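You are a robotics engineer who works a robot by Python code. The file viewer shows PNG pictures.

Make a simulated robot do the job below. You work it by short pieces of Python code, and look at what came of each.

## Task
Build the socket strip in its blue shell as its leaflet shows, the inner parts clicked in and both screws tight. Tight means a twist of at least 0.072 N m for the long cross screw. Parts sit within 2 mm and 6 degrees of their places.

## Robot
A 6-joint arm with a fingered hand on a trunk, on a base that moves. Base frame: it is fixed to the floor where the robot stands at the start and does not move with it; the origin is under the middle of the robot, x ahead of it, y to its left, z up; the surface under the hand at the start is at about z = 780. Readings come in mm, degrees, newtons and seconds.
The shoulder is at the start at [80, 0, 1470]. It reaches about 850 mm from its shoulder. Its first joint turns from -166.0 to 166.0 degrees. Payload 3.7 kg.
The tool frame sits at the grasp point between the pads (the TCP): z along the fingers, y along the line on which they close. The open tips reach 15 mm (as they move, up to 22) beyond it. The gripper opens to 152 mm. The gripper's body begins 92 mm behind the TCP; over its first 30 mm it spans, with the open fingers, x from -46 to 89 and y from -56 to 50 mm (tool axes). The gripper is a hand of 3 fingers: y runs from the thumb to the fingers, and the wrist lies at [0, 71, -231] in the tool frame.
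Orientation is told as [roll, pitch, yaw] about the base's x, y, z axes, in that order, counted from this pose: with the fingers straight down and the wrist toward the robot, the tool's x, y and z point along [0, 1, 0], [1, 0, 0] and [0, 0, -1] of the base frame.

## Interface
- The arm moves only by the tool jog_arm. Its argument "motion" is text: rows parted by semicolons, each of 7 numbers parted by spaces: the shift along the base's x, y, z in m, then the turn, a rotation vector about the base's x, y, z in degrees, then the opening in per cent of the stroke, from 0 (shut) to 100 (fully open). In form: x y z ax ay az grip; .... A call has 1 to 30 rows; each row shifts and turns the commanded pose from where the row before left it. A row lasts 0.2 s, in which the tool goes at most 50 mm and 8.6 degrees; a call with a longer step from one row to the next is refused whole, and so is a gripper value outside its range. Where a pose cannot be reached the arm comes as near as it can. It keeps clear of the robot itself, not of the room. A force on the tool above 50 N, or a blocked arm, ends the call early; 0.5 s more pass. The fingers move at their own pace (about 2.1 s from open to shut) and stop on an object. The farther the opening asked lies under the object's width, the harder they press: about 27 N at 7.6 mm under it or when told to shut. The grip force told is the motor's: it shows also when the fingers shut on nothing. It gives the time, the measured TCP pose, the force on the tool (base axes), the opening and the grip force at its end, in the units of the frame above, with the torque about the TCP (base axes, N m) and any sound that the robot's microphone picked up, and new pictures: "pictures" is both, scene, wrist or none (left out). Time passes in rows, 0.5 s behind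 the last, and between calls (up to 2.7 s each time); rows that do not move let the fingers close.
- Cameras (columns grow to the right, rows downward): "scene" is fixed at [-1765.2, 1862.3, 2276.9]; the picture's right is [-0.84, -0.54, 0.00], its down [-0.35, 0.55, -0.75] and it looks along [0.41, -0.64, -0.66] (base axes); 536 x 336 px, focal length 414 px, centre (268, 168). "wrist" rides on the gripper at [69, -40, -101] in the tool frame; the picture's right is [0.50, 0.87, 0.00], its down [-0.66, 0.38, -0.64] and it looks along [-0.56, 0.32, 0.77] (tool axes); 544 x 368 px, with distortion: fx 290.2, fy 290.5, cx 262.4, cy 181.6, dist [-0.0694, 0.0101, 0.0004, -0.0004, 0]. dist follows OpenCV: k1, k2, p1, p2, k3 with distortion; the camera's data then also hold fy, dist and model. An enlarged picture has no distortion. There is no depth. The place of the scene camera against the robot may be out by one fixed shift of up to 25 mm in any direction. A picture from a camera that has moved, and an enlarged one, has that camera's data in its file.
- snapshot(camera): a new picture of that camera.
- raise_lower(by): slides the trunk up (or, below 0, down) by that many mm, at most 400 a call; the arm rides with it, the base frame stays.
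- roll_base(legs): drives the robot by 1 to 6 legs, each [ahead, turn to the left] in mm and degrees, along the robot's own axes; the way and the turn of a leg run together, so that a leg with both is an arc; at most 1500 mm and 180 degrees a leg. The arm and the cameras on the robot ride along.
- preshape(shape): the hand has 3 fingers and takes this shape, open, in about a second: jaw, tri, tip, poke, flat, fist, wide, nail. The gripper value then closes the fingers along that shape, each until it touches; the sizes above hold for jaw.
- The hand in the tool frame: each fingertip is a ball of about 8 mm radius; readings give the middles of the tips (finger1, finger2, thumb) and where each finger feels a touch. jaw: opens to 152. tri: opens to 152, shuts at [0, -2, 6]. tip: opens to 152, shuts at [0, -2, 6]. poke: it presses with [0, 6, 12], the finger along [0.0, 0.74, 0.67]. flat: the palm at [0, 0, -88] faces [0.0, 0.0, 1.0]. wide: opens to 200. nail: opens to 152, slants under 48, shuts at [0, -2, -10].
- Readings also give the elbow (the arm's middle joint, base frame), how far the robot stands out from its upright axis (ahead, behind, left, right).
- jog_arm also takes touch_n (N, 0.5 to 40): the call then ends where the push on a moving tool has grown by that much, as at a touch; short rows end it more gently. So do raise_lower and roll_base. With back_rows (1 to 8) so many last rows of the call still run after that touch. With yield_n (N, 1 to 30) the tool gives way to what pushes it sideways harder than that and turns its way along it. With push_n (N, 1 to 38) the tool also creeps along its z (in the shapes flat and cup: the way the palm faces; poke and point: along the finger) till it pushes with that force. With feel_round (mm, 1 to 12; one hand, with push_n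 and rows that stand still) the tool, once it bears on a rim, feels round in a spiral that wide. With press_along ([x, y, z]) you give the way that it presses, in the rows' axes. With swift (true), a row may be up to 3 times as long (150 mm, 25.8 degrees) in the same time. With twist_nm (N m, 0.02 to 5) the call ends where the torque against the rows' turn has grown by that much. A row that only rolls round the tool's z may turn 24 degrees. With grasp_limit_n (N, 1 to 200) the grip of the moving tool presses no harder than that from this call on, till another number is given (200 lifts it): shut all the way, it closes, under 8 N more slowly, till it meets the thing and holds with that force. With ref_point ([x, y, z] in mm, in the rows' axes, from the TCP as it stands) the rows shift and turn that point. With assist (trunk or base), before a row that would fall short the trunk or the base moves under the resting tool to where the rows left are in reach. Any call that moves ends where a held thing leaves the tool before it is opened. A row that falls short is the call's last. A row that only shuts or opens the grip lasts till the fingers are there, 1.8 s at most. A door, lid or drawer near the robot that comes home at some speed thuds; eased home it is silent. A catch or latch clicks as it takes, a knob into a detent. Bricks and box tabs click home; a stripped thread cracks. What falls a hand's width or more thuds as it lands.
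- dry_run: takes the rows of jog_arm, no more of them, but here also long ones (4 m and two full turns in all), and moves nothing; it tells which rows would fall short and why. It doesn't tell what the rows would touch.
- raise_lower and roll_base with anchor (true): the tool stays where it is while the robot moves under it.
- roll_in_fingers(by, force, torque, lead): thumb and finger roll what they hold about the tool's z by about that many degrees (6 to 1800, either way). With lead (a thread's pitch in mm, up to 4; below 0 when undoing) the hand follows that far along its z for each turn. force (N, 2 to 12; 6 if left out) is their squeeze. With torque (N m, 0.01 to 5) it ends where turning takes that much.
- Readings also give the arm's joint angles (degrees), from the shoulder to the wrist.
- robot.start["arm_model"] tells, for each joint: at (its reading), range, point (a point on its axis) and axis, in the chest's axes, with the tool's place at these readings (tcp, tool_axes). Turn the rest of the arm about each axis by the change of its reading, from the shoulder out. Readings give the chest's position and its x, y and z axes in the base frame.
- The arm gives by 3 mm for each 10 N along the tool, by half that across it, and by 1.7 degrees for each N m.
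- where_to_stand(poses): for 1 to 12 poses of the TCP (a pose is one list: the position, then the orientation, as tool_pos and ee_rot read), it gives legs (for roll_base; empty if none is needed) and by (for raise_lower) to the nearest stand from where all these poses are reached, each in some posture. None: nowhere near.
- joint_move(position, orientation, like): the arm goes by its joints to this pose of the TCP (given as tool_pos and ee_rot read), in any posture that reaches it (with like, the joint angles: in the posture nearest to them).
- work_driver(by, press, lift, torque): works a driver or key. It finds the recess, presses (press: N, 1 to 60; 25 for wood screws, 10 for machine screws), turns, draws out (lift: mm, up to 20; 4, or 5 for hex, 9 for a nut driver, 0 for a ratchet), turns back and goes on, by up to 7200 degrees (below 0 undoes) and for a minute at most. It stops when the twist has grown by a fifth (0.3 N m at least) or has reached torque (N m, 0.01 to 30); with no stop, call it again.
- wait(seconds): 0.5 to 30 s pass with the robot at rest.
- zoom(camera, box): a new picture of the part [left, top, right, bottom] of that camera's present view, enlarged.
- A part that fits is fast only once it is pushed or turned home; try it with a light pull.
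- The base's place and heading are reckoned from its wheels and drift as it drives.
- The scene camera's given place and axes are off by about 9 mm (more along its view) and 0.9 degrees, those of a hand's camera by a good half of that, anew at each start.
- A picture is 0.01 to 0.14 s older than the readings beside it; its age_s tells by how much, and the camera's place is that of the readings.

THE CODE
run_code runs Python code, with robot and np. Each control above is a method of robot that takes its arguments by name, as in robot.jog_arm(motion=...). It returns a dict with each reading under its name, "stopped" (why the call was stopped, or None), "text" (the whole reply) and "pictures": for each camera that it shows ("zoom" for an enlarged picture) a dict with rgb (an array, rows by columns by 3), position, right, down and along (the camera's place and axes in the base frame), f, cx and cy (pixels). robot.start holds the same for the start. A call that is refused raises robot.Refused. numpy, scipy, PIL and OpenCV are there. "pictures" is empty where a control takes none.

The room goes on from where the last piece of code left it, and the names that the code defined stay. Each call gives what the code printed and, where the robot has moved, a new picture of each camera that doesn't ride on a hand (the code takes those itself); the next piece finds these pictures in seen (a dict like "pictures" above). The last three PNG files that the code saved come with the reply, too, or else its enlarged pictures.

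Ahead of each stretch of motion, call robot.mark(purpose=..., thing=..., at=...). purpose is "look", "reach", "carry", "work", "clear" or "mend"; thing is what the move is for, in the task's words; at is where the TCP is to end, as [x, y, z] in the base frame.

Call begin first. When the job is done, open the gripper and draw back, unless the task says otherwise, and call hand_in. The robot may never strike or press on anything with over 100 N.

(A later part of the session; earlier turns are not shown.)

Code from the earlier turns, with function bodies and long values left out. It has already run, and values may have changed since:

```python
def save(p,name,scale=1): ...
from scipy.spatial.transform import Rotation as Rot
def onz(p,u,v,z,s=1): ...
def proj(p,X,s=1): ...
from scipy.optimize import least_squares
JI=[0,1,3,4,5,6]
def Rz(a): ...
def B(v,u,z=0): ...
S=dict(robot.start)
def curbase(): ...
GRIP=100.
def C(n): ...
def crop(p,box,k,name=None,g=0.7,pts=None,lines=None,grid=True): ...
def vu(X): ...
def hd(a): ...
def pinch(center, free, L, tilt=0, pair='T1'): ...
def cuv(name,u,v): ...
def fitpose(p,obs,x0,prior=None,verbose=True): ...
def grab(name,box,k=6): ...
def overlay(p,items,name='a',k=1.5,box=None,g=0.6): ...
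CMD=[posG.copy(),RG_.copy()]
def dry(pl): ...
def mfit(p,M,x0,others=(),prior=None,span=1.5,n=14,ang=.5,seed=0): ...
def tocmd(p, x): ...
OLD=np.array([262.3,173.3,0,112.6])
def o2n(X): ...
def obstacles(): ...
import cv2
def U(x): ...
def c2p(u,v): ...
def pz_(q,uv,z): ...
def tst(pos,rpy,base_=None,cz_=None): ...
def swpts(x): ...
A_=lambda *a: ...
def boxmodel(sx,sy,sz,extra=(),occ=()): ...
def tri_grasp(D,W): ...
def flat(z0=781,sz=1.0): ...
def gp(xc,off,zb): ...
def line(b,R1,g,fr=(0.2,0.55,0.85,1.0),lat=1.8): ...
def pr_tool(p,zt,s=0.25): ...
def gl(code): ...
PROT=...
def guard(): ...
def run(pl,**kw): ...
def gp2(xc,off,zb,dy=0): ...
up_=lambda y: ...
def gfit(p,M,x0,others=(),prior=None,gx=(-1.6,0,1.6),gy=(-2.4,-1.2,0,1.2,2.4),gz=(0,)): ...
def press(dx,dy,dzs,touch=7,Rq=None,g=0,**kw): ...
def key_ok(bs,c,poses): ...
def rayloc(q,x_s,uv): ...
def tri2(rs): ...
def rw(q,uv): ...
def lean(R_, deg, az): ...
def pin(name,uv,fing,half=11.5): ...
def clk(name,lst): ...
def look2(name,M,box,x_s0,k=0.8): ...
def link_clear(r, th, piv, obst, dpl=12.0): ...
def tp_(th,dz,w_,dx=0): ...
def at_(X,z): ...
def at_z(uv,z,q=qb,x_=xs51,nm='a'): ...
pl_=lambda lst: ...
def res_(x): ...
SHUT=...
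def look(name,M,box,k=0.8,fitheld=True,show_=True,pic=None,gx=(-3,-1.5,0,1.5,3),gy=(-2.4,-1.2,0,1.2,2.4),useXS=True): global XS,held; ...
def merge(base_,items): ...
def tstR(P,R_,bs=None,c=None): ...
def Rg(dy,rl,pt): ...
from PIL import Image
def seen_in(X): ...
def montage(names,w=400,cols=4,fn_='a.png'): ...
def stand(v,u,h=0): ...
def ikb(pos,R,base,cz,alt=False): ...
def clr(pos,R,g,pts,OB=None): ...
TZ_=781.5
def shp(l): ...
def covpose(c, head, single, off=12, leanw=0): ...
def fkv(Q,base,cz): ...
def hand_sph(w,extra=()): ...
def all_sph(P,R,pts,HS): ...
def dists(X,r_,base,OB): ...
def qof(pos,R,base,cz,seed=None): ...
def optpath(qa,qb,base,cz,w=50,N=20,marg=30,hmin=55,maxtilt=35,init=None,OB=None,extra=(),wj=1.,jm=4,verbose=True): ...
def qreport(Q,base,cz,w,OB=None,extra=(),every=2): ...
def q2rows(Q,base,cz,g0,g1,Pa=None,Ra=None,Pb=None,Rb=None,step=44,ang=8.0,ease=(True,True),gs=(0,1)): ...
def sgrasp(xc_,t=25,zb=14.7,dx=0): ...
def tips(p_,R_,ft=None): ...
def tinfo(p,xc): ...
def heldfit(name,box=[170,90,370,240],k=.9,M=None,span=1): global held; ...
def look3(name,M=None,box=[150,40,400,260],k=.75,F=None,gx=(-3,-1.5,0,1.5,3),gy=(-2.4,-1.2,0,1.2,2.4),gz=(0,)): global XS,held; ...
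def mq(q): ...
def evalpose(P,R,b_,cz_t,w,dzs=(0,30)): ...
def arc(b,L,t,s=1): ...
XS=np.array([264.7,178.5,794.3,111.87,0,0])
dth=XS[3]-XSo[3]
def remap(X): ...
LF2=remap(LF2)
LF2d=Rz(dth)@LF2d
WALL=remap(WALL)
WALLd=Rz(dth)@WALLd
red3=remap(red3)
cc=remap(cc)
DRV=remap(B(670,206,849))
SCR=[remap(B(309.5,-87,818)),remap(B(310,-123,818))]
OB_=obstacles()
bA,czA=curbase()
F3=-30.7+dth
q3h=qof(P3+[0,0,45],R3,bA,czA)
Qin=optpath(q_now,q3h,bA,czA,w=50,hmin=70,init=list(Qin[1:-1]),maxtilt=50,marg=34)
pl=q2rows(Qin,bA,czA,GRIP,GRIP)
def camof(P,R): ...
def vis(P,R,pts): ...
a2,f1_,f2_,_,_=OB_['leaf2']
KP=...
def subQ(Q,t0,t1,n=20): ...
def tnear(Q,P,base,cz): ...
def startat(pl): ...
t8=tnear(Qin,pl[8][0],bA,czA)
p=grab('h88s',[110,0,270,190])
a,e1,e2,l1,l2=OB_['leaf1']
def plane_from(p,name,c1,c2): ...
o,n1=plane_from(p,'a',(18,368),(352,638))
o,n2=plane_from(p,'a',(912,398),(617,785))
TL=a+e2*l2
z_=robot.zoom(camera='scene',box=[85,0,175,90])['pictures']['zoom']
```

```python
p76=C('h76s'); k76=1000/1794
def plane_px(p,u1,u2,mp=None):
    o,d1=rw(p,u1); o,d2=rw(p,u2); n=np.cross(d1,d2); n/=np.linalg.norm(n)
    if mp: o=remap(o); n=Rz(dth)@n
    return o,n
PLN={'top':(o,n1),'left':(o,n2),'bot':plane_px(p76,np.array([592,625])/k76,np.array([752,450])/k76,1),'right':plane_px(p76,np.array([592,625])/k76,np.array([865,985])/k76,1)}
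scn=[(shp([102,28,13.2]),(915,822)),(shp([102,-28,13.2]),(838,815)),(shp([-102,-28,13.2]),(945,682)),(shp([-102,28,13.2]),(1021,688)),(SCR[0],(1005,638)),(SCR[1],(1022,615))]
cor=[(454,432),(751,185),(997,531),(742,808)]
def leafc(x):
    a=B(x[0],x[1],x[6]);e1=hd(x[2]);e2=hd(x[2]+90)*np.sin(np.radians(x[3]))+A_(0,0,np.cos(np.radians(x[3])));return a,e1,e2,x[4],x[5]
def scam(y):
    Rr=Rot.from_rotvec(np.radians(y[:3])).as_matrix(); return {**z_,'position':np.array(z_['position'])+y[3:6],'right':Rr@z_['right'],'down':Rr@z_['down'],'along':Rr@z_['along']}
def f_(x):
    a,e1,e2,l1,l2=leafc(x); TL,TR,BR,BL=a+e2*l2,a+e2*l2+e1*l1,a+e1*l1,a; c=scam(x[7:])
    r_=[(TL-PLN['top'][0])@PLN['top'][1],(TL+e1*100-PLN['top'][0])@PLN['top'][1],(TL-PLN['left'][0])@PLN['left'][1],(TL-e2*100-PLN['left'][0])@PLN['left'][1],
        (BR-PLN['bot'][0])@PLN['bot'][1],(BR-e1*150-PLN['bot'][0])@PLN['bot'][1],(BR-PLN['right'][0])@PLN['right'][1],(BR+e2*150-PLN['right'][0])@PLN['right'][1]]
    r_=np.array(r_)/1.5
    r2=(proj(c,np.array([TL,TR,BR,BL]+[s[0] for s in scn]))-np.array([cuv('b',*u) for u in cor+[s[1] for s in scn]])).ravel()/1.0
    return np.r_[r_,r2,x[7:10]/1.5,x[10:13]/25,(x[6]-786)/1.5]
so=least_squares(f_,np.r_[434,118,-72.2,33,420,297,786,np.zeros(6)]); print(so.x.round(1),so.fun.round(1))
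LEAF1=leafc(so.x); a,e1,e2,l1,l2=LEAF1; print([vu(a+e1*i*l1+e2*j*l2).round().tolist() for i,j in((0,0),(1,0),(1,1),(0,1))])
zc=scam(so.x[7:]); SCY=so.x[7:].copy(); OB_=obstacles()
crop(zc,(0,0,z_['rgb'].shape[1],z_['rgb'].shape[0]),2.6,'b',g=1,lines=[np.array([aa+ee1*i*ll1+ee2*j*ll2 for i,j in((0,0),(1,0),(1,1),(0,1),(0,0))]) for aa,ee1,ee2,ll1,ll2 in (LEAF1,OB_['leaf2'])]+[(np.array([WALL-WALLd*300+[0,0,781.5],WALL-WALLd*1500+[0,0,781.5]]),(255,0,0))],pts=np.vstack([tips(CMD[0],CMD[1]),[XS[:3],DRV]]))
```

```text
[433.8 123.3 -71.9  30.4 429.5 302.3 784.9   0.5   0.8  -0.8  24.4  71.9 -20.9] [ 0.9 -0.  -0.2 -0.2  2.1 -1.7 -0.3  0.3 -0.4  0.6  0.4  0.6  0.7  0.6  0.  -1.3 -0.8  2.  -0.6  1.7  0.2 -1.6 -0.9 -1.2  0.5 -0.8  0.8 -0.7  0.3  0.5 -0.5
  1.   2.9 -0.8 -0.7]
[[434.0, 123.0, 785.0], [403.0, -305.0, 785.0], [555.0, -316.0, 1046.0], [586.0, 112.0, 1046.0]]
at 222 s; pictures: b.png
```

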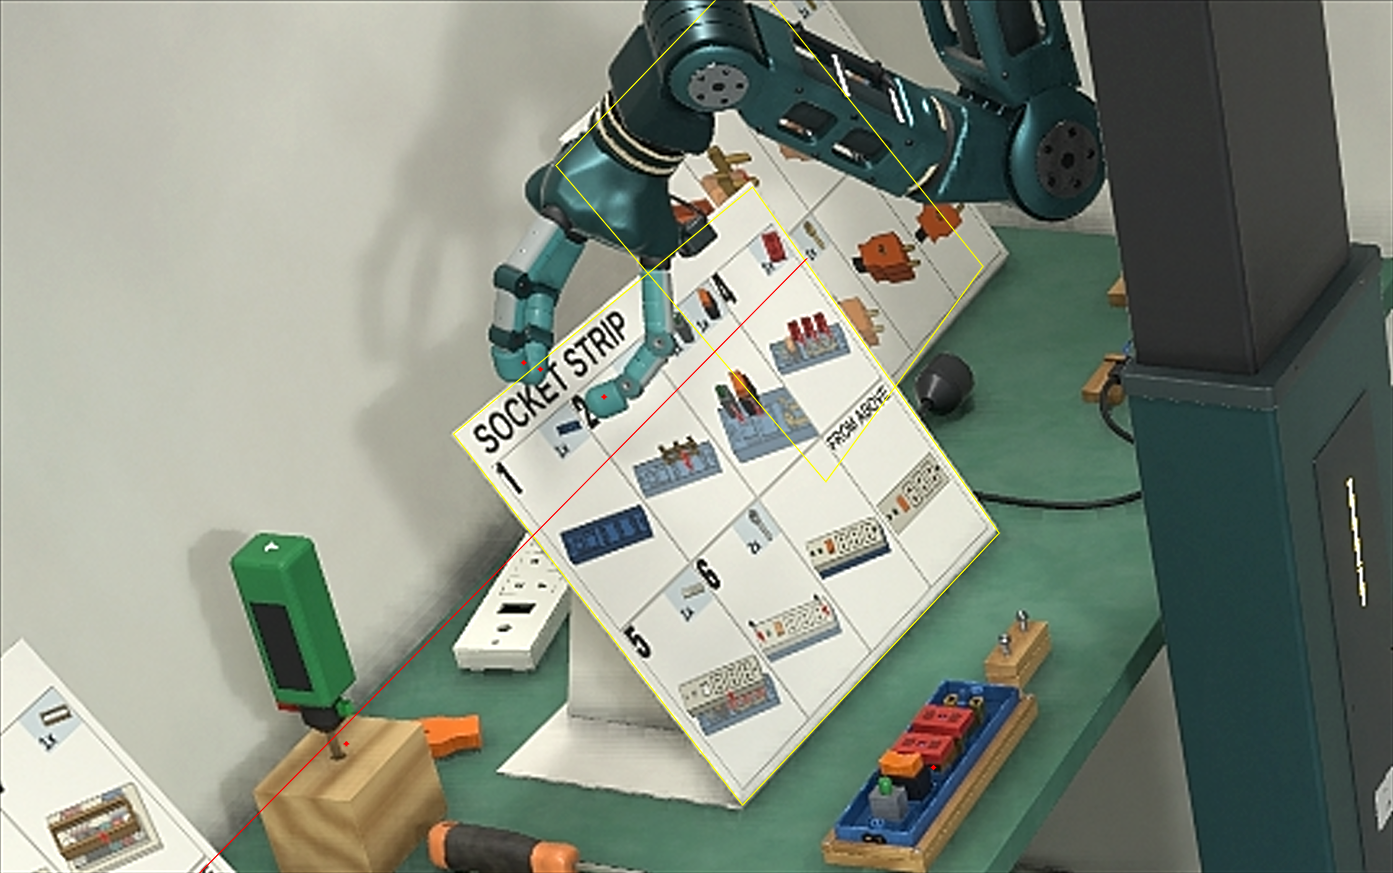

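```python
p4_=C('h4'); uv=proj(p4_,B(680,-311,786))[0]; crop(p4_,[uv[0]-250,uv[1]-175,uv[0]+250,uv[1]+175],2,'c')
def plane_o2n(p,u1,u2):
    o,n=plane_px(p,u1,u2); return o2n(o),Rz(XS[3]-OLD[3])@n
PL2={'left':plane_o2n(p4_,cuv('c',469,120),cuv('c',302,699)),'bot':plane_o2n(p4_,cuv('c',469,120),cuv('c',25,1))}
p77=C('h77s'); k77=1000/1486; PL2['bot2']=plane_px(p77,np.array([215,578])/k77,np.array([780,692])/k77,1)
def f2_(x):
    a,e1,e2,l1,l2=leafc(x); TL,TR,BR,BL=a+e2*l2,a+e2*l2+e1*l1,a+e1*l1,a
    r_=[(BL-PL2['left'][0])@PL2['left'][1],(BL+e2*120-PL2['left'][0])@PL2['left'][1],(BL-PL2['bot'][0])@PL2['bot'][1],(BL+e1*100-PL2['bot'][0])@PL2['bot'][1],(BL+e1*200-PL2['bot2'][0])@PL2['bot2'][1],(BL+e1*330-PL2['bot2'][0])@PL2['bot2'][1]]
    r2=(proj(zc,np.array([BR,TL]))-np.array([cuv('b',1008,254),cuv('b',559,137)])).ravel()/np.array([2,2,4,4])
    return np.r_[np.array(r_)/2,r2,(x[3]-30.4)/1,(x[4]-429.5)/3,(x[5]-302.3)/3,(x[6]-785)/1.5]
so=least_squares(f2_,np.r_[569,-363,-64,30.4,430,302,785]); print(so.x.round(1),so.fun.round(1))
LEAF2=leafc(so.x); a,e1,e2,l1,l2=LEAF2; print([vu(a+e1*i*l1+e2*j*l2).round().tolist() for i,j in((0,0),(1,0),(1,1),(0,1))])
def obstacles(): return {'leaf1':LEAF1,'leaf2':LEAF2,'wall':(WALL+[0,0,700],-WALLd,np.array([0,0,1.]),2000,1000)}
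OB_=obstacles()
for t in (20,25,28): print(t,evalpose(*pinch(np.r_[red3[:2],TZ_+14.7],F3,27,t,'T1'),bA,czA,50),clr(*pinch(np.r_[red3[:2],TZ_+14.7],F3,27,t,'T1'),33,None))
q_now=qof(CMD[0],CMD[1],bA,czA,S['joint angles'])
Qin2=optpath(q_now,q3h,bA,czA,w=50,hmin=70,init=list(subQ(Qin,t8,1,16)[1:-1]),N=16,maxtilt=50,marg=34)
```

```text
[ 575.3 -353.4  -68.3   29.9  431.3  303.1  786. ] [-0.6  1.1  0.2  0.9  0.8  0.6  0.3  2.4 -0.1  0.9 -0.5  0.6  0.3  0.7]
[[575.0, -353.0, 786.0], [571.0, -785.0, 786.0], [722.0, -786.0, 1049.0], [727.0, -355.0, 1049.0]]
20 (15, 14) (14, 'palm', 'leaf2')
25 (16, 13) (23, 'palm', 'leaf2')
28 (17, 8) (27, 'palm', 'leaf2')
cost 5641
  [525, 65, 1076] [-37, -11, 160] [-59, -15, 143, -36, -99, -78] {'leaf1': (26, 'th')}
  [580, 42, 1103] [-41, -14, 144] [-52, -10, 143, -40, -105, -72] {'leaf1': (38, 'f1')}
  [628, -26, 1107] [-42, -19, 124] [-38, -8, 143, -39, -108, -66] {'leaf1': (43, 'f1')}
  [662, -112, 1105] [-42, -24, 103] [-21, -7, 141, -36, -110, -59] {}
  [686, -199, 1101] [-42, -30, 83] [-6, -4, 137, -33, -111, -50] {'leaf1': (42, 'cam'), 'wall': (43, 'f2')}
  [701, -272, 1096] [-41, -38, 61] [4, -1, 131, -30, -112, -34] {'leaf1': (33, 'cam'), 'wall': (33, 'f2')}
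  [706, -294, 1047] [-36, -39, 41] [3, 2, 118, -29, -112, -13] {'leaf1': (28, 'cam'), 'leaf2': (33, 'f2'), 'wall': (29, 'f1')}
  [701, -288, 944] [-30, -24, 36] [1, 8, 93, -30, -111, -9] {'leaf1': (35, 'palm'), 'leaf2': (37, 'f2k'), 'wall': (34, 'f2')}
  [676, -319, 852] [-22, -12, 30] [9, 16, 63, -25, -102, -8] {'leaf1': (28, 'fore3'), 'leaf2': (22, 'f2b'), 'wall': (26, 'wrist'), 'table': (48, 'th')}
at 222 s; pictures: c.png
```

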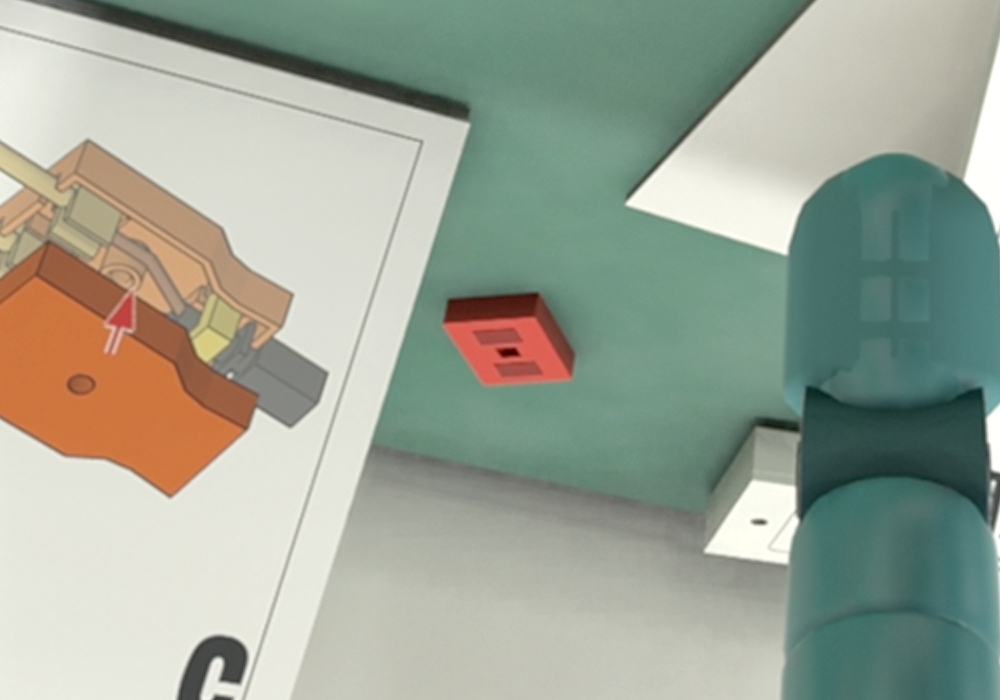

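```python
z2=robot.zoom(camera='scene',box=[100,0,165,42])['pictures']['zoom']
def scam2(z,y):
    Rr=Rot.from_rotvec(np.radians(y[:3])).as_matrix(); return {**z,'position':np.array(z['position'])+y[3:6],'right':Rr@z['right'],'down':Rr@z['down'],'along':Rr@z['along']}
zc2=scam2(z2,SCY); P,R,pts=fkv(q_now,bA,czA); nm,X,r_=all_sph(P,R,pts,hand_sph(50))
k=2.5; im=crop(zc2,(0,0,z2['rgb'].shape[1],z2['rgb'].shape[0]),k,None,g=.8,lines=[(pts[0,1:6],(255,0,0))])
for c_,rr in zip(X[0],r_):
    uv=(proj(zc2,c_)[0]+.5)*k-.5; d=(c_-zc2['position'])@zc2['along']; cv2.circle(im,tuple(int(t) for t in uv),int(rr*zc2['f']/d*k),(255,255,0),1,cv2.LINE_AA)
Image.fromarray(im).save('a.png'); print(zc2['f']*k/d)
```

```text
2.9812666931777296
at 222 s; pictures: a.png
```

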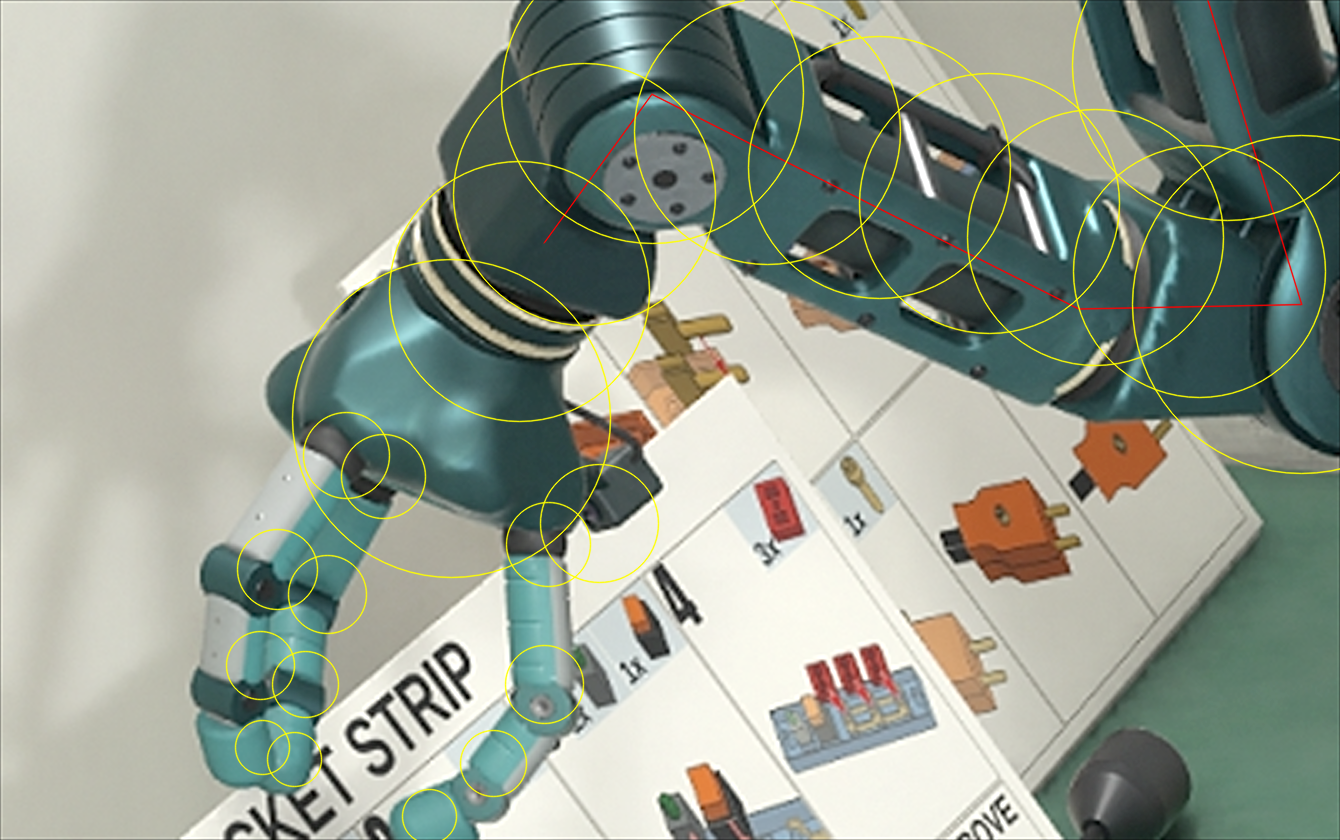

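```python
def hand_sph(w,extra=()):
    r=8+w/2;L=[]
    for n,d in(('f1',[.866,.5,0]),('f2',[-.866,.5,0]),('th',[0,-1,0])):
        d=np.array(d);L+=[(n,d*r+[0,0,6],10),(n+'k',d*(r+9+(84-r)*.1)+[0,0,-19],12),(n+'m',d*(39+r*.45)+[0,0,-48],14),(n+'b',d*42+[0,0,-88],14),(n+'B',d*42+[0,0,-112],20)]
    L+=[('palm',[0,0,-125],42),('neck',[0,14,-162],38),('fl',[0,42,-197],46),('wrist',[0,71,-231],50),('cam',[72,-42,-110],21)]+list(extra)
    return [l[0] for l in L],np.array([l[1] for l in L],float),np.array([l[2] for l in L],float)
def all_sph(P,R,pts,HS):
    nm,c,r_=HS; X=P[:,None]+np.einsum('nij,kj->nki',R,c)
    arm=[pts[:,3]+(pts[:,4]-pts[:,3])*i/7 for i in range(0,7)]+[(pts[:,2]+pts[:,3])/2,pts[:,2]]+[pts[:,1]+(pts[:,2]-pts[:,1])*i/4 for i in (2,3)]
    return nm+['fore%d'%i for i in range(7)]+['el2','elbow','up2','up3'],np.concatenate([X,np.stack(arm,1)],1),np.r_[r_,[40]*7,42,56,52,52]
def showmodel(zc2,q,w,k=2.5,name='a'):
    P,R,pts=fkv(q,*curbase()); nm,X,r_=all_sph(P,R,pts,hand_sph(w)); im=crop(zc2,(0,0,zc2['rgb'].shape[1],zc2['rgb'].shape[0]),k,None,g=.8)
    for c_,rr in zip(X[0],r_):
        uv=(proj(zc2,c_)[0]+.5)*k-.5; d=(c_-zc2['position'])@zc2['along']; cv2.circle(im,tuple(int(t) for t in uv),int(rr*zc2['f']/d*k),(255,255,0),1,cv2.LINE_AA)
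    Image.fromarray(im).save(name+'.png')
showmodel(zc2,q_now,50)
def ev(P,R,b_,cz_,w,extra=()):
    q,e,pts=ikb(P,R,b_,cz_); nm,X,r_=all_sph(P[None],R[None],pts[None],hand_sph(w,extra)); Dd=dists(X,r_,b_,OB_)
    return q[JI].round().astype(int).tolist(),round(float(e),1),{k:(int(d.min()),nm[d.argmin()]) for k,d in Dd.items() if d.min()<45 and k!='table'}
for back in (0,25,50):
    b_=arc(bA,-back,0)
    for t in (20,23,26):
        print(back,t,ev(*pinch(np.r_[red3[:2],TZ_+14.7],F3,27,t,'T1'),b_,czA+3,46))
```

```text
0 20 ([11, 26, 37, -23, -89, -6], 0.0, {'leaf1': (14, 'fore2'), 'leaf2': (18, 'f2B'), 'wall': (12, 'wrist')})
0 23 ([9, 23, 41, -24, -89, -4], 0.0, {'leaf1': (6, 'fore2'), 'leaf2': (21, 'f2B'), 'wall': (20, 'wrist')})
0 26 ([8, 21, 44, -25, -88, -1], 0.0, {'leaf1': (0, 'fore2'), 'leaf2': (26, 'f2B'), 'wall': (27, 'wrist')})
25 20 ([10, 38, 14, -23, -78, -1], 2.8, {'leaf1': (39, 'fore3'), 'leaf2': (18, 'f2B'), 'wall': (12, 'wrist')})
25 23 ([9, 34, 19, -24, -79, 1], 0.0, {'leaf1': (29, 'fore3'), 'leaf2': (21, 'f2B'), 'wall': (20, 'wrist')})
25 26 ([8, 30, 28, -25, -82, 2], 0.0, {'leaf1': (14, 'fore3'), 'leaf2': (26, 'f2B'), 'wall': (27, 'wrist')})
50 20 ([10, 39, 14, -23, -76, -1], 15.6, {'leaf1': (33, 'fore3'), 'leaf2': (18, 'f2B'), 'wall': (12, 'wrist')})
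50 23 ([9, 38, 14, -24, -75, 2], 12.2, {'leaf1': (28, 'fore3'), 'leaf2': (21, 'f2B'), 'wall': (20, 'wrist')})
50 26 ([8, 37, 14, -26, -74, 5], 9.3, {'leaf1': (23, 'fore3'), 'leaf2': (26, 'f2B'), 'wall': (27, 'wrist')})
at 222 s; pictures: a.png
```

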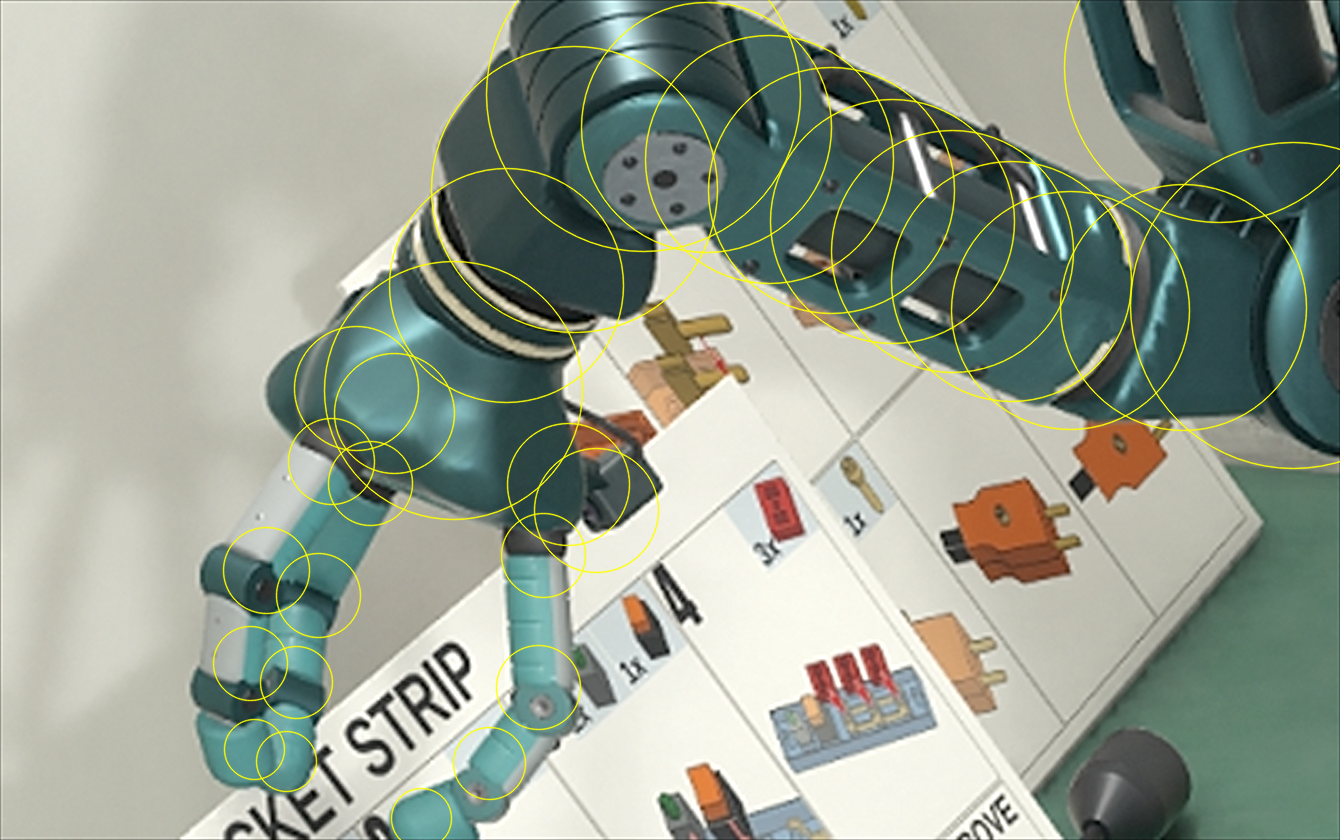

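```python
def minc(e): return min([v[0] for v in e[2].values()]+[45])
c3=np.r_[red3[:2],TZ_+14.7]
for back in (0,15):
    b_=arc(bA,-back,0); res=[]
    for t in (12,15,18,21,24):
        for dy in (-8,-4,0,4,8):
            e=ev(*pinch(c3,F3+dy,27,t,'T1'),b_,czA+3,46); res.append((minc(e),t,dy,e))
    res.sort(key=lambda x:-x[0]); print(back); [print('  ',x) for x in res[:4]]; print('  dy0',[x for x in res if x[2]==0][0])
    for s_,h_ in (('f1',29),('f2',29)):
        for lw in (4,8,12): print('  cover',s_,lw,ev(*covpose(cc,h_,s_,leanw=lw),b_,czA+3,88))
```

```text
0
   (12, 18, 4, ([11, 26, 37, -24, -88, -11], 0.0, {'leaf1': (16, 'fore2'), 'leaf2': (17, 'f2B'), 'wall': (12, 'wrist')}))
   (11, 18, 8, ([11, 24, 40, -25, -88, -14], 0.0, {'leaf1': (11, 'fore2'), 'leaf2': (18, 'f2B'), 'wall': (16, 'wrist')}))
   (11, 21, 0, ([10, 25, 39, -23, -89, -5], 0.0, {'leaf1': (11, 'fore2'), 'leaf2': (19, 'f2B'), 'wall': (15, 'wrist')}))
   (11, 24, -8, ([9, 26, 36, -21, -89, 5], 0.0, {'leaf1': (14, 'fore2'), 'leaf2': (23, 'f2B'), 'wall': (11, 'wrist')}))
  dy0 (11, 21, 0, ([10, 25, 39, -23, -89, -5], 0.0, {'leaf1': (11, 'fore2'), 'leaf2': (19, 'f2B'), 'wall': (15, 'wrist')}))
  cover f1 4 ([3, 30, 29, 30, -85, 37], 0.0, {'leaf1': (28, 'fore2'), 'wall': (-2, 'wrist')})
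  cover f1 8 ([4, 23, 41, 30, -87, 37], 0.0, {'leaf1': (8, 'fore2'), 'wall': (2, 'f1k')})
  cover f1 12 ([4, 19, 48, 31, -86, 36], 0.0, {'leaf1': (-3, 'fore2'), 'wall': (4, 'f1k')})
  cover f2 4 ([-14, 27, 34, -32, -84, -43], 0.0, {'leaf1': (13, 'fore2'), 'wall': (0, 'f2k')})
  cover f2 8 ([-15, 21, 44, -32, -85, -43], 0.0, {'leaf1': (-1, 'fore3'), 'wall': (2, 'f2k')})
  cover f2 12 ([-15, 17, 51, -32, -84, -42], 0.0, {'leaf1': (-14, 'fore3'), 'wall': (4, 'f2k')})
15
   (17, 24, -4, ([9, 30, 28, -23, -84, 3], 0.0, {'leaf1': (19, 'fore2'), 'leaf2': (23, 'f2B'), 'wall': (17, 'wrist')}))
   (16, 18, 8, ([11, 30, 29, -25, -84, -12], 0.0, {'leaf1': (22, 'fore2'), 'leaf2': (18, 'f2B'), 'wall': (16, 'wrist')}))
   (16, 21, 4, ([10, 28, 32, -25, -85, -7], 0.0, {'leaf1': (16, 'fore2'), 'leaf2': (19, 'f2B'), 'wall': (20, 'wrist')}))
   (15, 21, 0, ([10, 31, 28, -23, -84, -3], 0.0, {'leaf1': (23, 'fore2'), 'leaf2': (19, 'f2B'), 'wall': (15, 'wrist')}))
  dy0 (15, 21, 0, ([10, 31, 28, -23, -84, -3], 0.0, {'leaf1': (23, 'fore2'), 'leaf2': (19, 'f2B'), 'wall': (15, 'wrist')}))
  cover f1 4 ([3, 37, 14, 30, -77, 33], 3.4, {'wall': (-2, 'wrist')})
  cover f1 8 ([4, 29, 31, 31, -83, 35], 0.0, {'leaf1': (18, 'fore2'), 'wall': (2, 'f1k')})
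  cover f1 12 ([4, 23, 41, 31, -84, 35], 0.0, {'leaf1': (1, 'fore3'), 'wall': (4, 'f1k')})
  cover f2 4 ([-14, 37, 14, -33, -75, -38], 0.1, {'leaf1': (34, 'fore3'), 'wall': (0, 'f2k')})
  cover f2 8 ([-14, 26, 36, -32, -82, -42], 0.0, {'leaf1': (4, 'fore3'), 'wall': (2, 'f2k')})
  cover f2 12 ([-14, 21, 45, -33, -82, -41], 0.0, {'leaf1': (-10, 'fore3'), 'wall': (4, 'f2k')})
at 222 s; pictures: none, as the robot has not moved
```

```python
P3,R3=pinch(c3,F3,27,22,'T1'); Ph=P3+B(-3,10,42); q3h=qof(Ph,R3,bA,czA)
Qin2=optpath(q_now,q3h,bA,czA,w=50,hmin=70,init=list(Qin2[1:-1]),N=16,maxtilt=52,marg=30)
t25=tnear(Qin2,B(705,-290,1010),bA,czA); pl=startat(q2rows(subQ(Qin2,0,t25),bA,czA,GRIP,GRIP,step=36,ang=7)); print(len(pl)); qreport(subQ(Qin2,0,1,80),bA,czA,50,every=5); dry(pl)
```

```text
cost 4644
  [525, 65, 1076] [-37, -11, 160] [-59, -15, 143, -36, -99, -78] {'leaf1': (25, 'th')}
  [583, 36, 1102] [-42, -14, 142] [-51, -10, 143, -41, -104, -70] {'leaf1': (34, 'f1')}
  [632, -35, 1106] [-44, -20, 121] [-37, -9, 142, -40, -108, -61] {'leaf1': (43, 'f1k')}
  [668, -122, 1104] [-44, -26, 98] [-21, -7, 140, -37, -110, -52] {}
  [693, -210, 1100] [-43, -33, 76] [-6, -4, 135, -34, -111, -41] {'leaf1': (36, 'cam'), 'wall': (37, 'f2')}
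  [707, -279, 1085] [-41, -40, 54] [2, 0, 127, -31, -112, -24] {'leaf1': (29, 'cam'), 'wall': (29, 'f2')}
  [707, -292, 1014] [-35, -35, 39] [2, 3, 111, -31, -111, -10] {'leaf1': (28, 'cam'), 'leaf2': (29, 'f2'), 'wall': (27, 'f1')}
  [697, -292, 924] [-28, -21, 35] [2, 9, 87, -28, -110, -9] {'leaf1': (42, 'fore3'), 'leaf2': (31, 'f2m'), 'wall': (36, 'f2')}
  [674, -310, 848] [-19, -11, 30] [8, 17, 62, -24, -103, -9] {'leaf1': (14, 'fore2'), 'leaf2': (26, 'f2b'), 'wall': (20, 'wrist'), 'table': (45, 'th')}
21
  [525, 65, 1076] [-37, -11, 160] [-59, -15, 143, -36, -99, -78] {'leaf1': (25, 'th')}
  [554, 58, 1096] [-41, -12, 152] [-57, -12, 144, -39, -102, -74] {'leaf1': (28, 'th')}
  [583, 36, 1102] [-42, -14, 142] [-51, -10, 143, -41, -104, -70] {'leaf1': (34, 'f1')}
  [609, 4, 1105] [-43, -17, 131] [-45, -10, 143, -41, -106, -66] {'leaf1': (31, 'f1')}
  [632, -35, 1106] [-44, -20, 121] [-37, -9, 142, -40, -108, -61] {'leaf1': (43, 'f1k')}
  [652, -78, 1105] [-44, -23, 109] [-29, -8, 141, -39, -109, -57] {}
  [668, -122, 1104] [-44, -26, 98] [-21, -7, 140, -37, -110, -52] {}
  [682, -167, 1102] [-44, -30, 87] [-13, -5, 138, -36, -111, -47] {'leaf1': (44, 'cam')}
  [693, -210, 1100] [-43, -33, 76] [-6, -4, 135, -34, -111, -41] {'leaf1': (36, 'cam'), 'wall': (37, 'f2')}
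  [702, -249, 1095] [-42, -37, 65] [-1, -2, 132, -32, -111, -33] {'leaf1': (30, 'cam'), 'wall': (31, 'f2')}
  [707, -279, 1085] [-41, -40, 54] [2, 0, 127, -31, -112, -24] {'leaf1': (29, 'cam'), 'wall': (29, 'f2')}
  [709, -294, 1059] [-38, -40, 44] [3, 2, 120, -30, -112, -15] {'leaf1': (26, 'cam'), 'leaf2': (39, 'f2'), 'wall': (26, 'f1')}
  [707, -292, 1014] [-35, -35, 39] [2, 3, 111, -31, -111, -10] {'leaf1': (28, 'cam'), 'leaf2': (29, 'f2'), 'wall': (27, 'f1')}
  [704, -290, 968] [-32, -28, 37] [1, 6, 99, -30, -111, -9] {'leaf1': (31, 'thB'), 'leaf2': (30, 'f2k'), 'wall': (31, 'f1')}
  [697, -292, 924] [-28, -21, 35] [2, 9, 87, -28, -110, -9] {'leaf1': (42, 'fore3'), 'leaf2': (31, 'f2m'), 'wall': (36, 'f2')}
  [687, -298, 884] [-24, -15, 33] [5, 13, 75, -26, -107, -9] {'leaf1': (25, 'fore2'), 'leaf2': (29, 'f2m'), 'wall': (30, 'wrist')}
  [674, -310, 848] [-19, -11, 30] [8, 17, 62, -24, -103, -9] {'leaf1': (14, 'fore2'), 'leaf2': (26, 'f2b'), 'wall': (20, 'wrist'), 'table': (45, 'th')}
every row is in reach
at 222 s; pictures: scene
```

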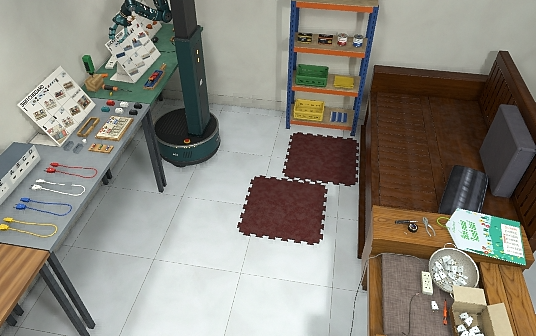

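```python
r=run(pl)
p=grab('h89s',[0,0,544,368],k=3); a2,f1_,f2__,l1,l2=LEAF2
crop(p,(0,0,p['rgb'].shape[1],p['rgb'].shape[0]),.75,'a',lines=[np.array([a2+f2__*s for s in np.linspace(60,l2,10)]+[a2+f2__*l2+f1_*s for s in np.linspace(0,l1,10)]),(np.array([WALL-WALLd*s+[0,0,781.5] for s in np.linspace(1000,1600,10)]),(255,0,0))])
z2=robot.zoom(camera='scene',box=[90,0,170,70])['pictures']['zoom']; showmodel(scam2(z2,SCY),np.delete(S['joint angles'],2),50,k=2.2,name='b')
```

```text
{'stopped': None, 'time_s': 226.2, 'tool_pos': [766.4, -1.6, 1007.7], 'ee_rot': [-35.0, -34.0, 39.0], 'force': [0.3, -0.3, 0.2], 'ft_torque': [-0.03, -0.03, 0.03], 'grip_width': 49.2, 'grip_force': 0.1, 'joint angles': [1.5, 3.8, 0.0, 108.7, -30.6, -110.8, -9.9]}
   fingertips: [[28.2, 15.2, 6.0], [-29.1, 16.3, 5.5], [0.1, -32.7, 5.6]]
   joints allow a turn about the tool's z of: [180.0, -160.0]
  reading-cmd vuz [ 2.05 -0.4  -2.84]
h89s (1209, 1778, 3) 16 tiles axes spread 0.0
at 226 s; pictures: scene, a.png, b.png
```

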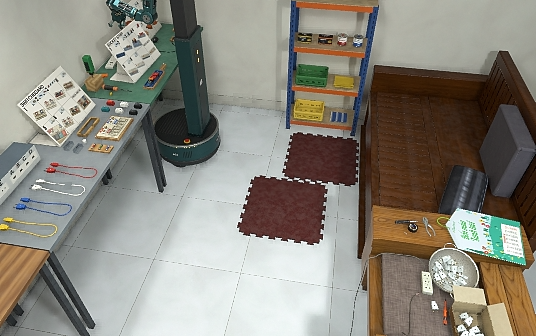

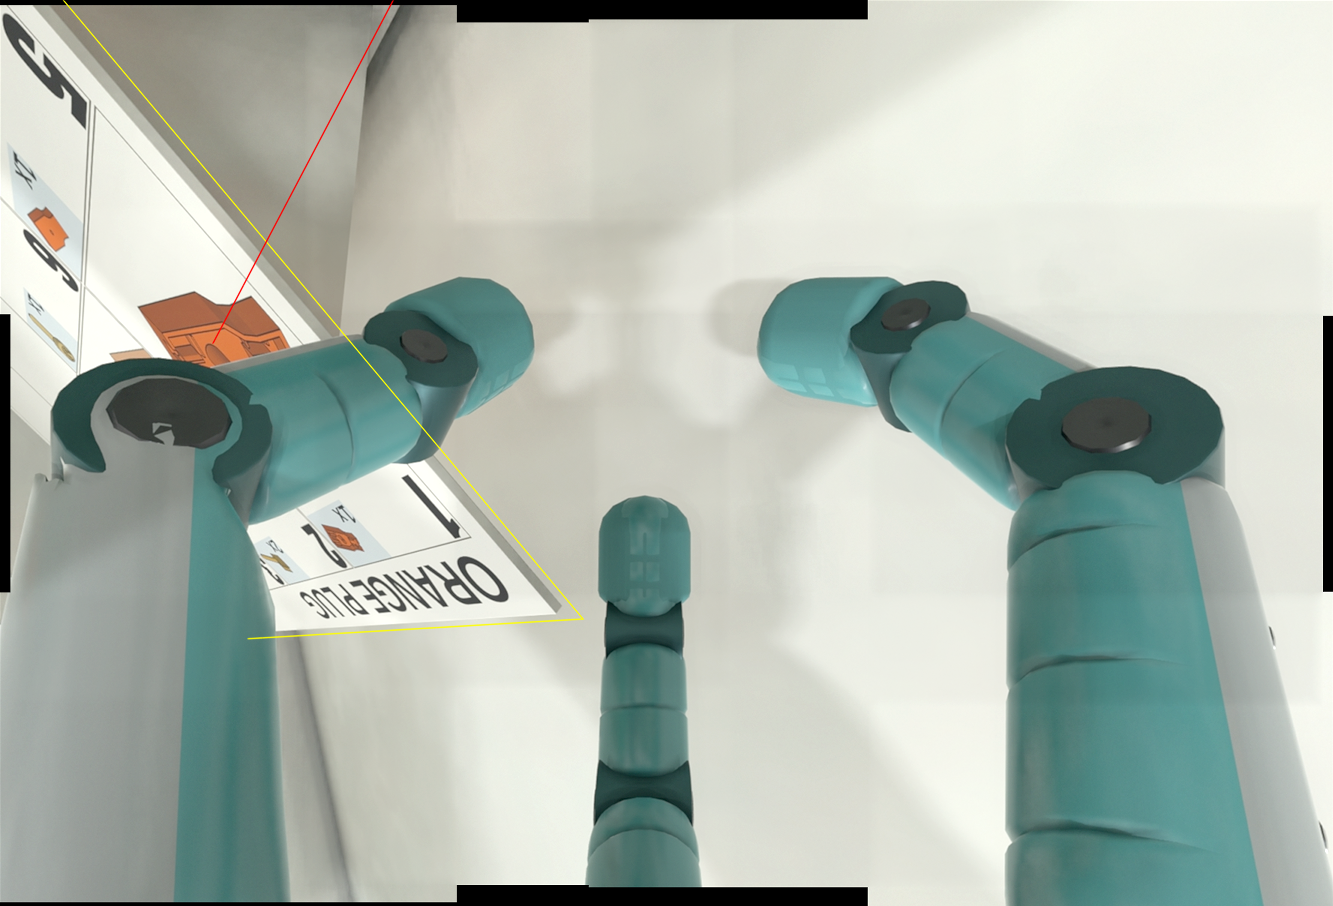

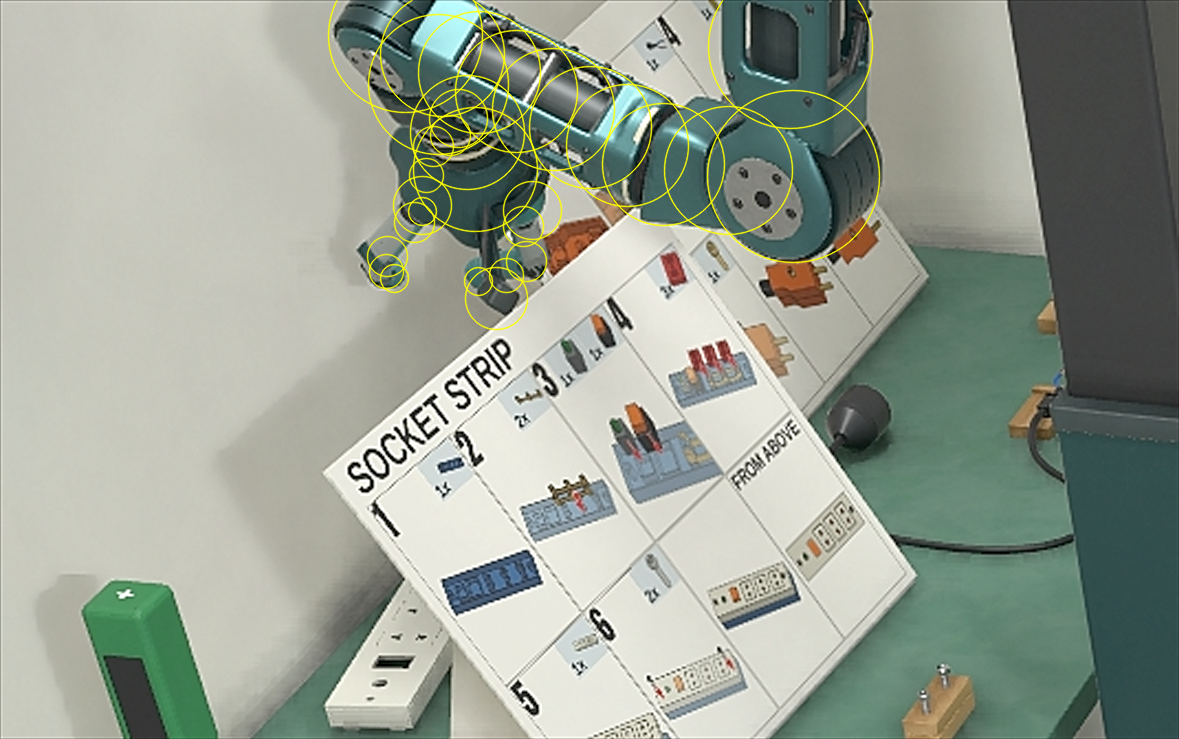

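```python
pl=startat(q2rows(subQ(Qin2,t25,1),bA,czA,GRIP,GRIP,step=32,ang=6)); r=run(pl)
p=grab('h90s',[0,0,544,368],k=3); a2,f1_,f2__,l1,l2=LEAF2
crop(p,(0,0,p['rgb'].shape[1],p['rgb'].shape[0]),.75,'a',pts=np.array([red3]),lines=[np.array([a2+f2__*s for s in np.linspace(0,l2*.7,10)]),(np.array([WALL-WALLd*s+[0,0,781.5] for s in np.linspace(1000,1600,10)]),(255,0,0))])
z2=robot.zoom(camera='scene',box=[90,0,170,70])['pictures']['zoom']; showmodel(scam2(z2,SCY),np.delete(S['joint angles'],2),50,k=2.2,name='b')
```

```text
{'stopped': None, 'time_s': 228.1, 'tool_pos': [742.5, -31.2, 846.1], 'ee_rot': [-19.3, -11.2, 29.8], 'force': [0.5, -0.6, 0.2], 'ft_torque': [0.0, -0.03, 0.0], 'grip_width': 49.2, 'grip_force': 0.1, 'joint angles': [8.7, 17.6, 0.0, 60.9, -23.7, -102.4, -9.4]}
   fingertips: [[28.2, 15.2, 6.0], [-29.1, 16.3, 5.5], [0.1, -32.7, 5.6]]
   joints allow a turn about the tool's z of: [180.0, -150.0]
  reading-cmd vuz [ 1.57 -1.03 -2.31]
h90s (1209, 1778, 3) 16 tiles axes spread 0.0
at 228 s; pictures: scene, a.png, b.png
```

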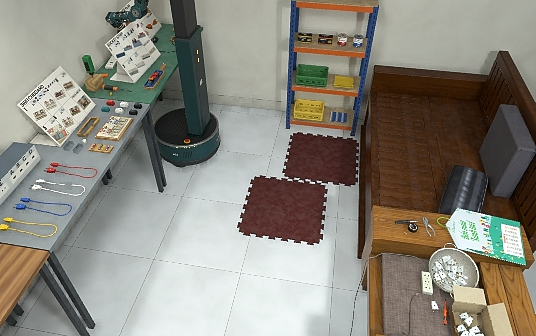

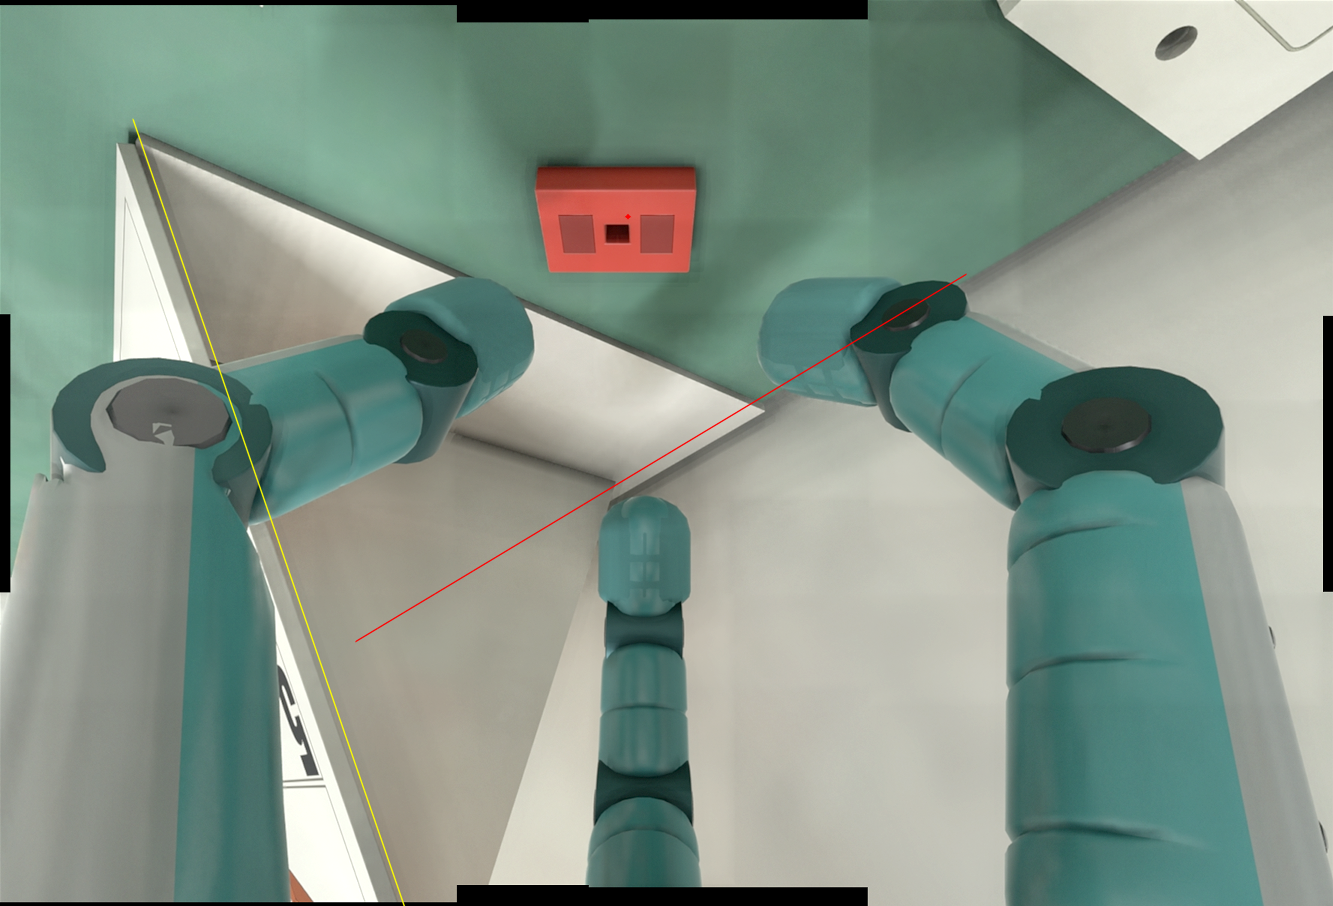

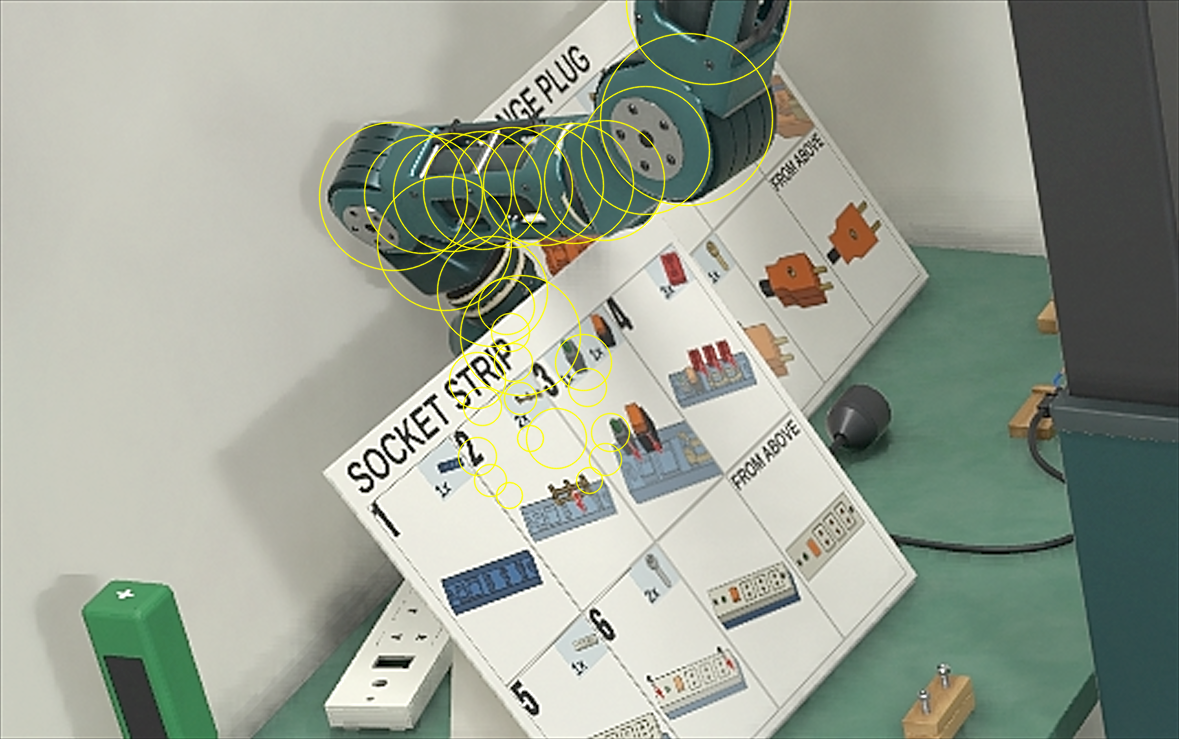

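```python
pw90=p
for c in [(1180,160),(975,280),(790,393)]: print('wall base',vu(onz(p,*cuv('a',*c),780.5)), 'model v', vu(WALL-WALLd*1000))
obs=clk('a',[((13,18,8),(535,190)),((13,-18,8),(697,190)),((-13,-18,8),(690,271)),((-13,18,8),(549,271)),((13,18,0),(538,168))])
x0=fitpose(p,obs,np.r_[red3[:2],780.5,F3+180,0,0],prior=lambda y:np.array([y[4],y[5]])*5)
pc_=grab('h91s',[390,0,544,80]); save(pc_,'c.png')
p=grab('h92s',[200,50,310,125])
xc=U(mfit(p,SHUT,x0,prior=lambda y:np.array([y[4]/.3,y[5]/.3]),n=6,span=.7)); overlay(p,[(SHUT,xc)],'a',1.5)
xc_=tocmd(p,xc); print(xc_,vu(xc_[:3]))
for t in (18,20,22,24): print(t,ev(*sgrasp(xc_,t,14.5),bA,czA,46))
```

```text
wall base [ 769.22 -231.16  780.5 ] model v [ 762.9  -279.91    0.  ]
wall base [ 768.54 -280.19  780.5 ] model v [ 762.9  -279.91    0.  ]
wall base [ 769.89 -351.29  780.5 ] model v [ 762.9  -279.91    0.  ]
pose [742.4, -38.71, 781.96, 148.35, 0.02, -0.12] rms 1.27 max 3.0
h91s (570, 1068, 3) 4 tiles axes spread 0.0
h92s (459, 674, 3) 4 tiles axes spread 0.0
scores [4.67, 4.67, 4.67, 4.67, 4.45, 4.45]
fit [742.06, -38.72, 782.21, 148.1, -0.04, 0.1] n 364 / 365 rms 0.69 sd [0.12, 0.09, 0.15, 0.16, 0.2, 0.15]
[740.68 -39.31 782.7  147.88   0.09  -0.02] [ 670.37 -317.43  782.7 ]
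18 ([12, 27, 37, -22, -90, -9], 0.0, {'leaf1': (18, 'fore2'), 'leaf2': (11, 'f2B'), 'wall': (8, 'wrist')})
20 ([11, 25, 40, -23, -90, -7], 0.0, {'leaf1': (11, 'fore2'), 'leaf2': (13, 'f2B'), 'wall': (13, 'wrist')})
22 ([11, 23, 42, -24, -90, -6], 0.0, {'leaf1': (5, 'fore2'), 'leaf2': (15, 'f2B'), 'wall': (18, 'wrist')})
24 ([10, 22, 44, -25, -90, -4], 0.0, {'leaf1': (0, 'fore2'), 'leaf2': (17, 'f2B'), 'wall': (23, 'wrist')})
at 228 s; pictures: c.png, a.png
```

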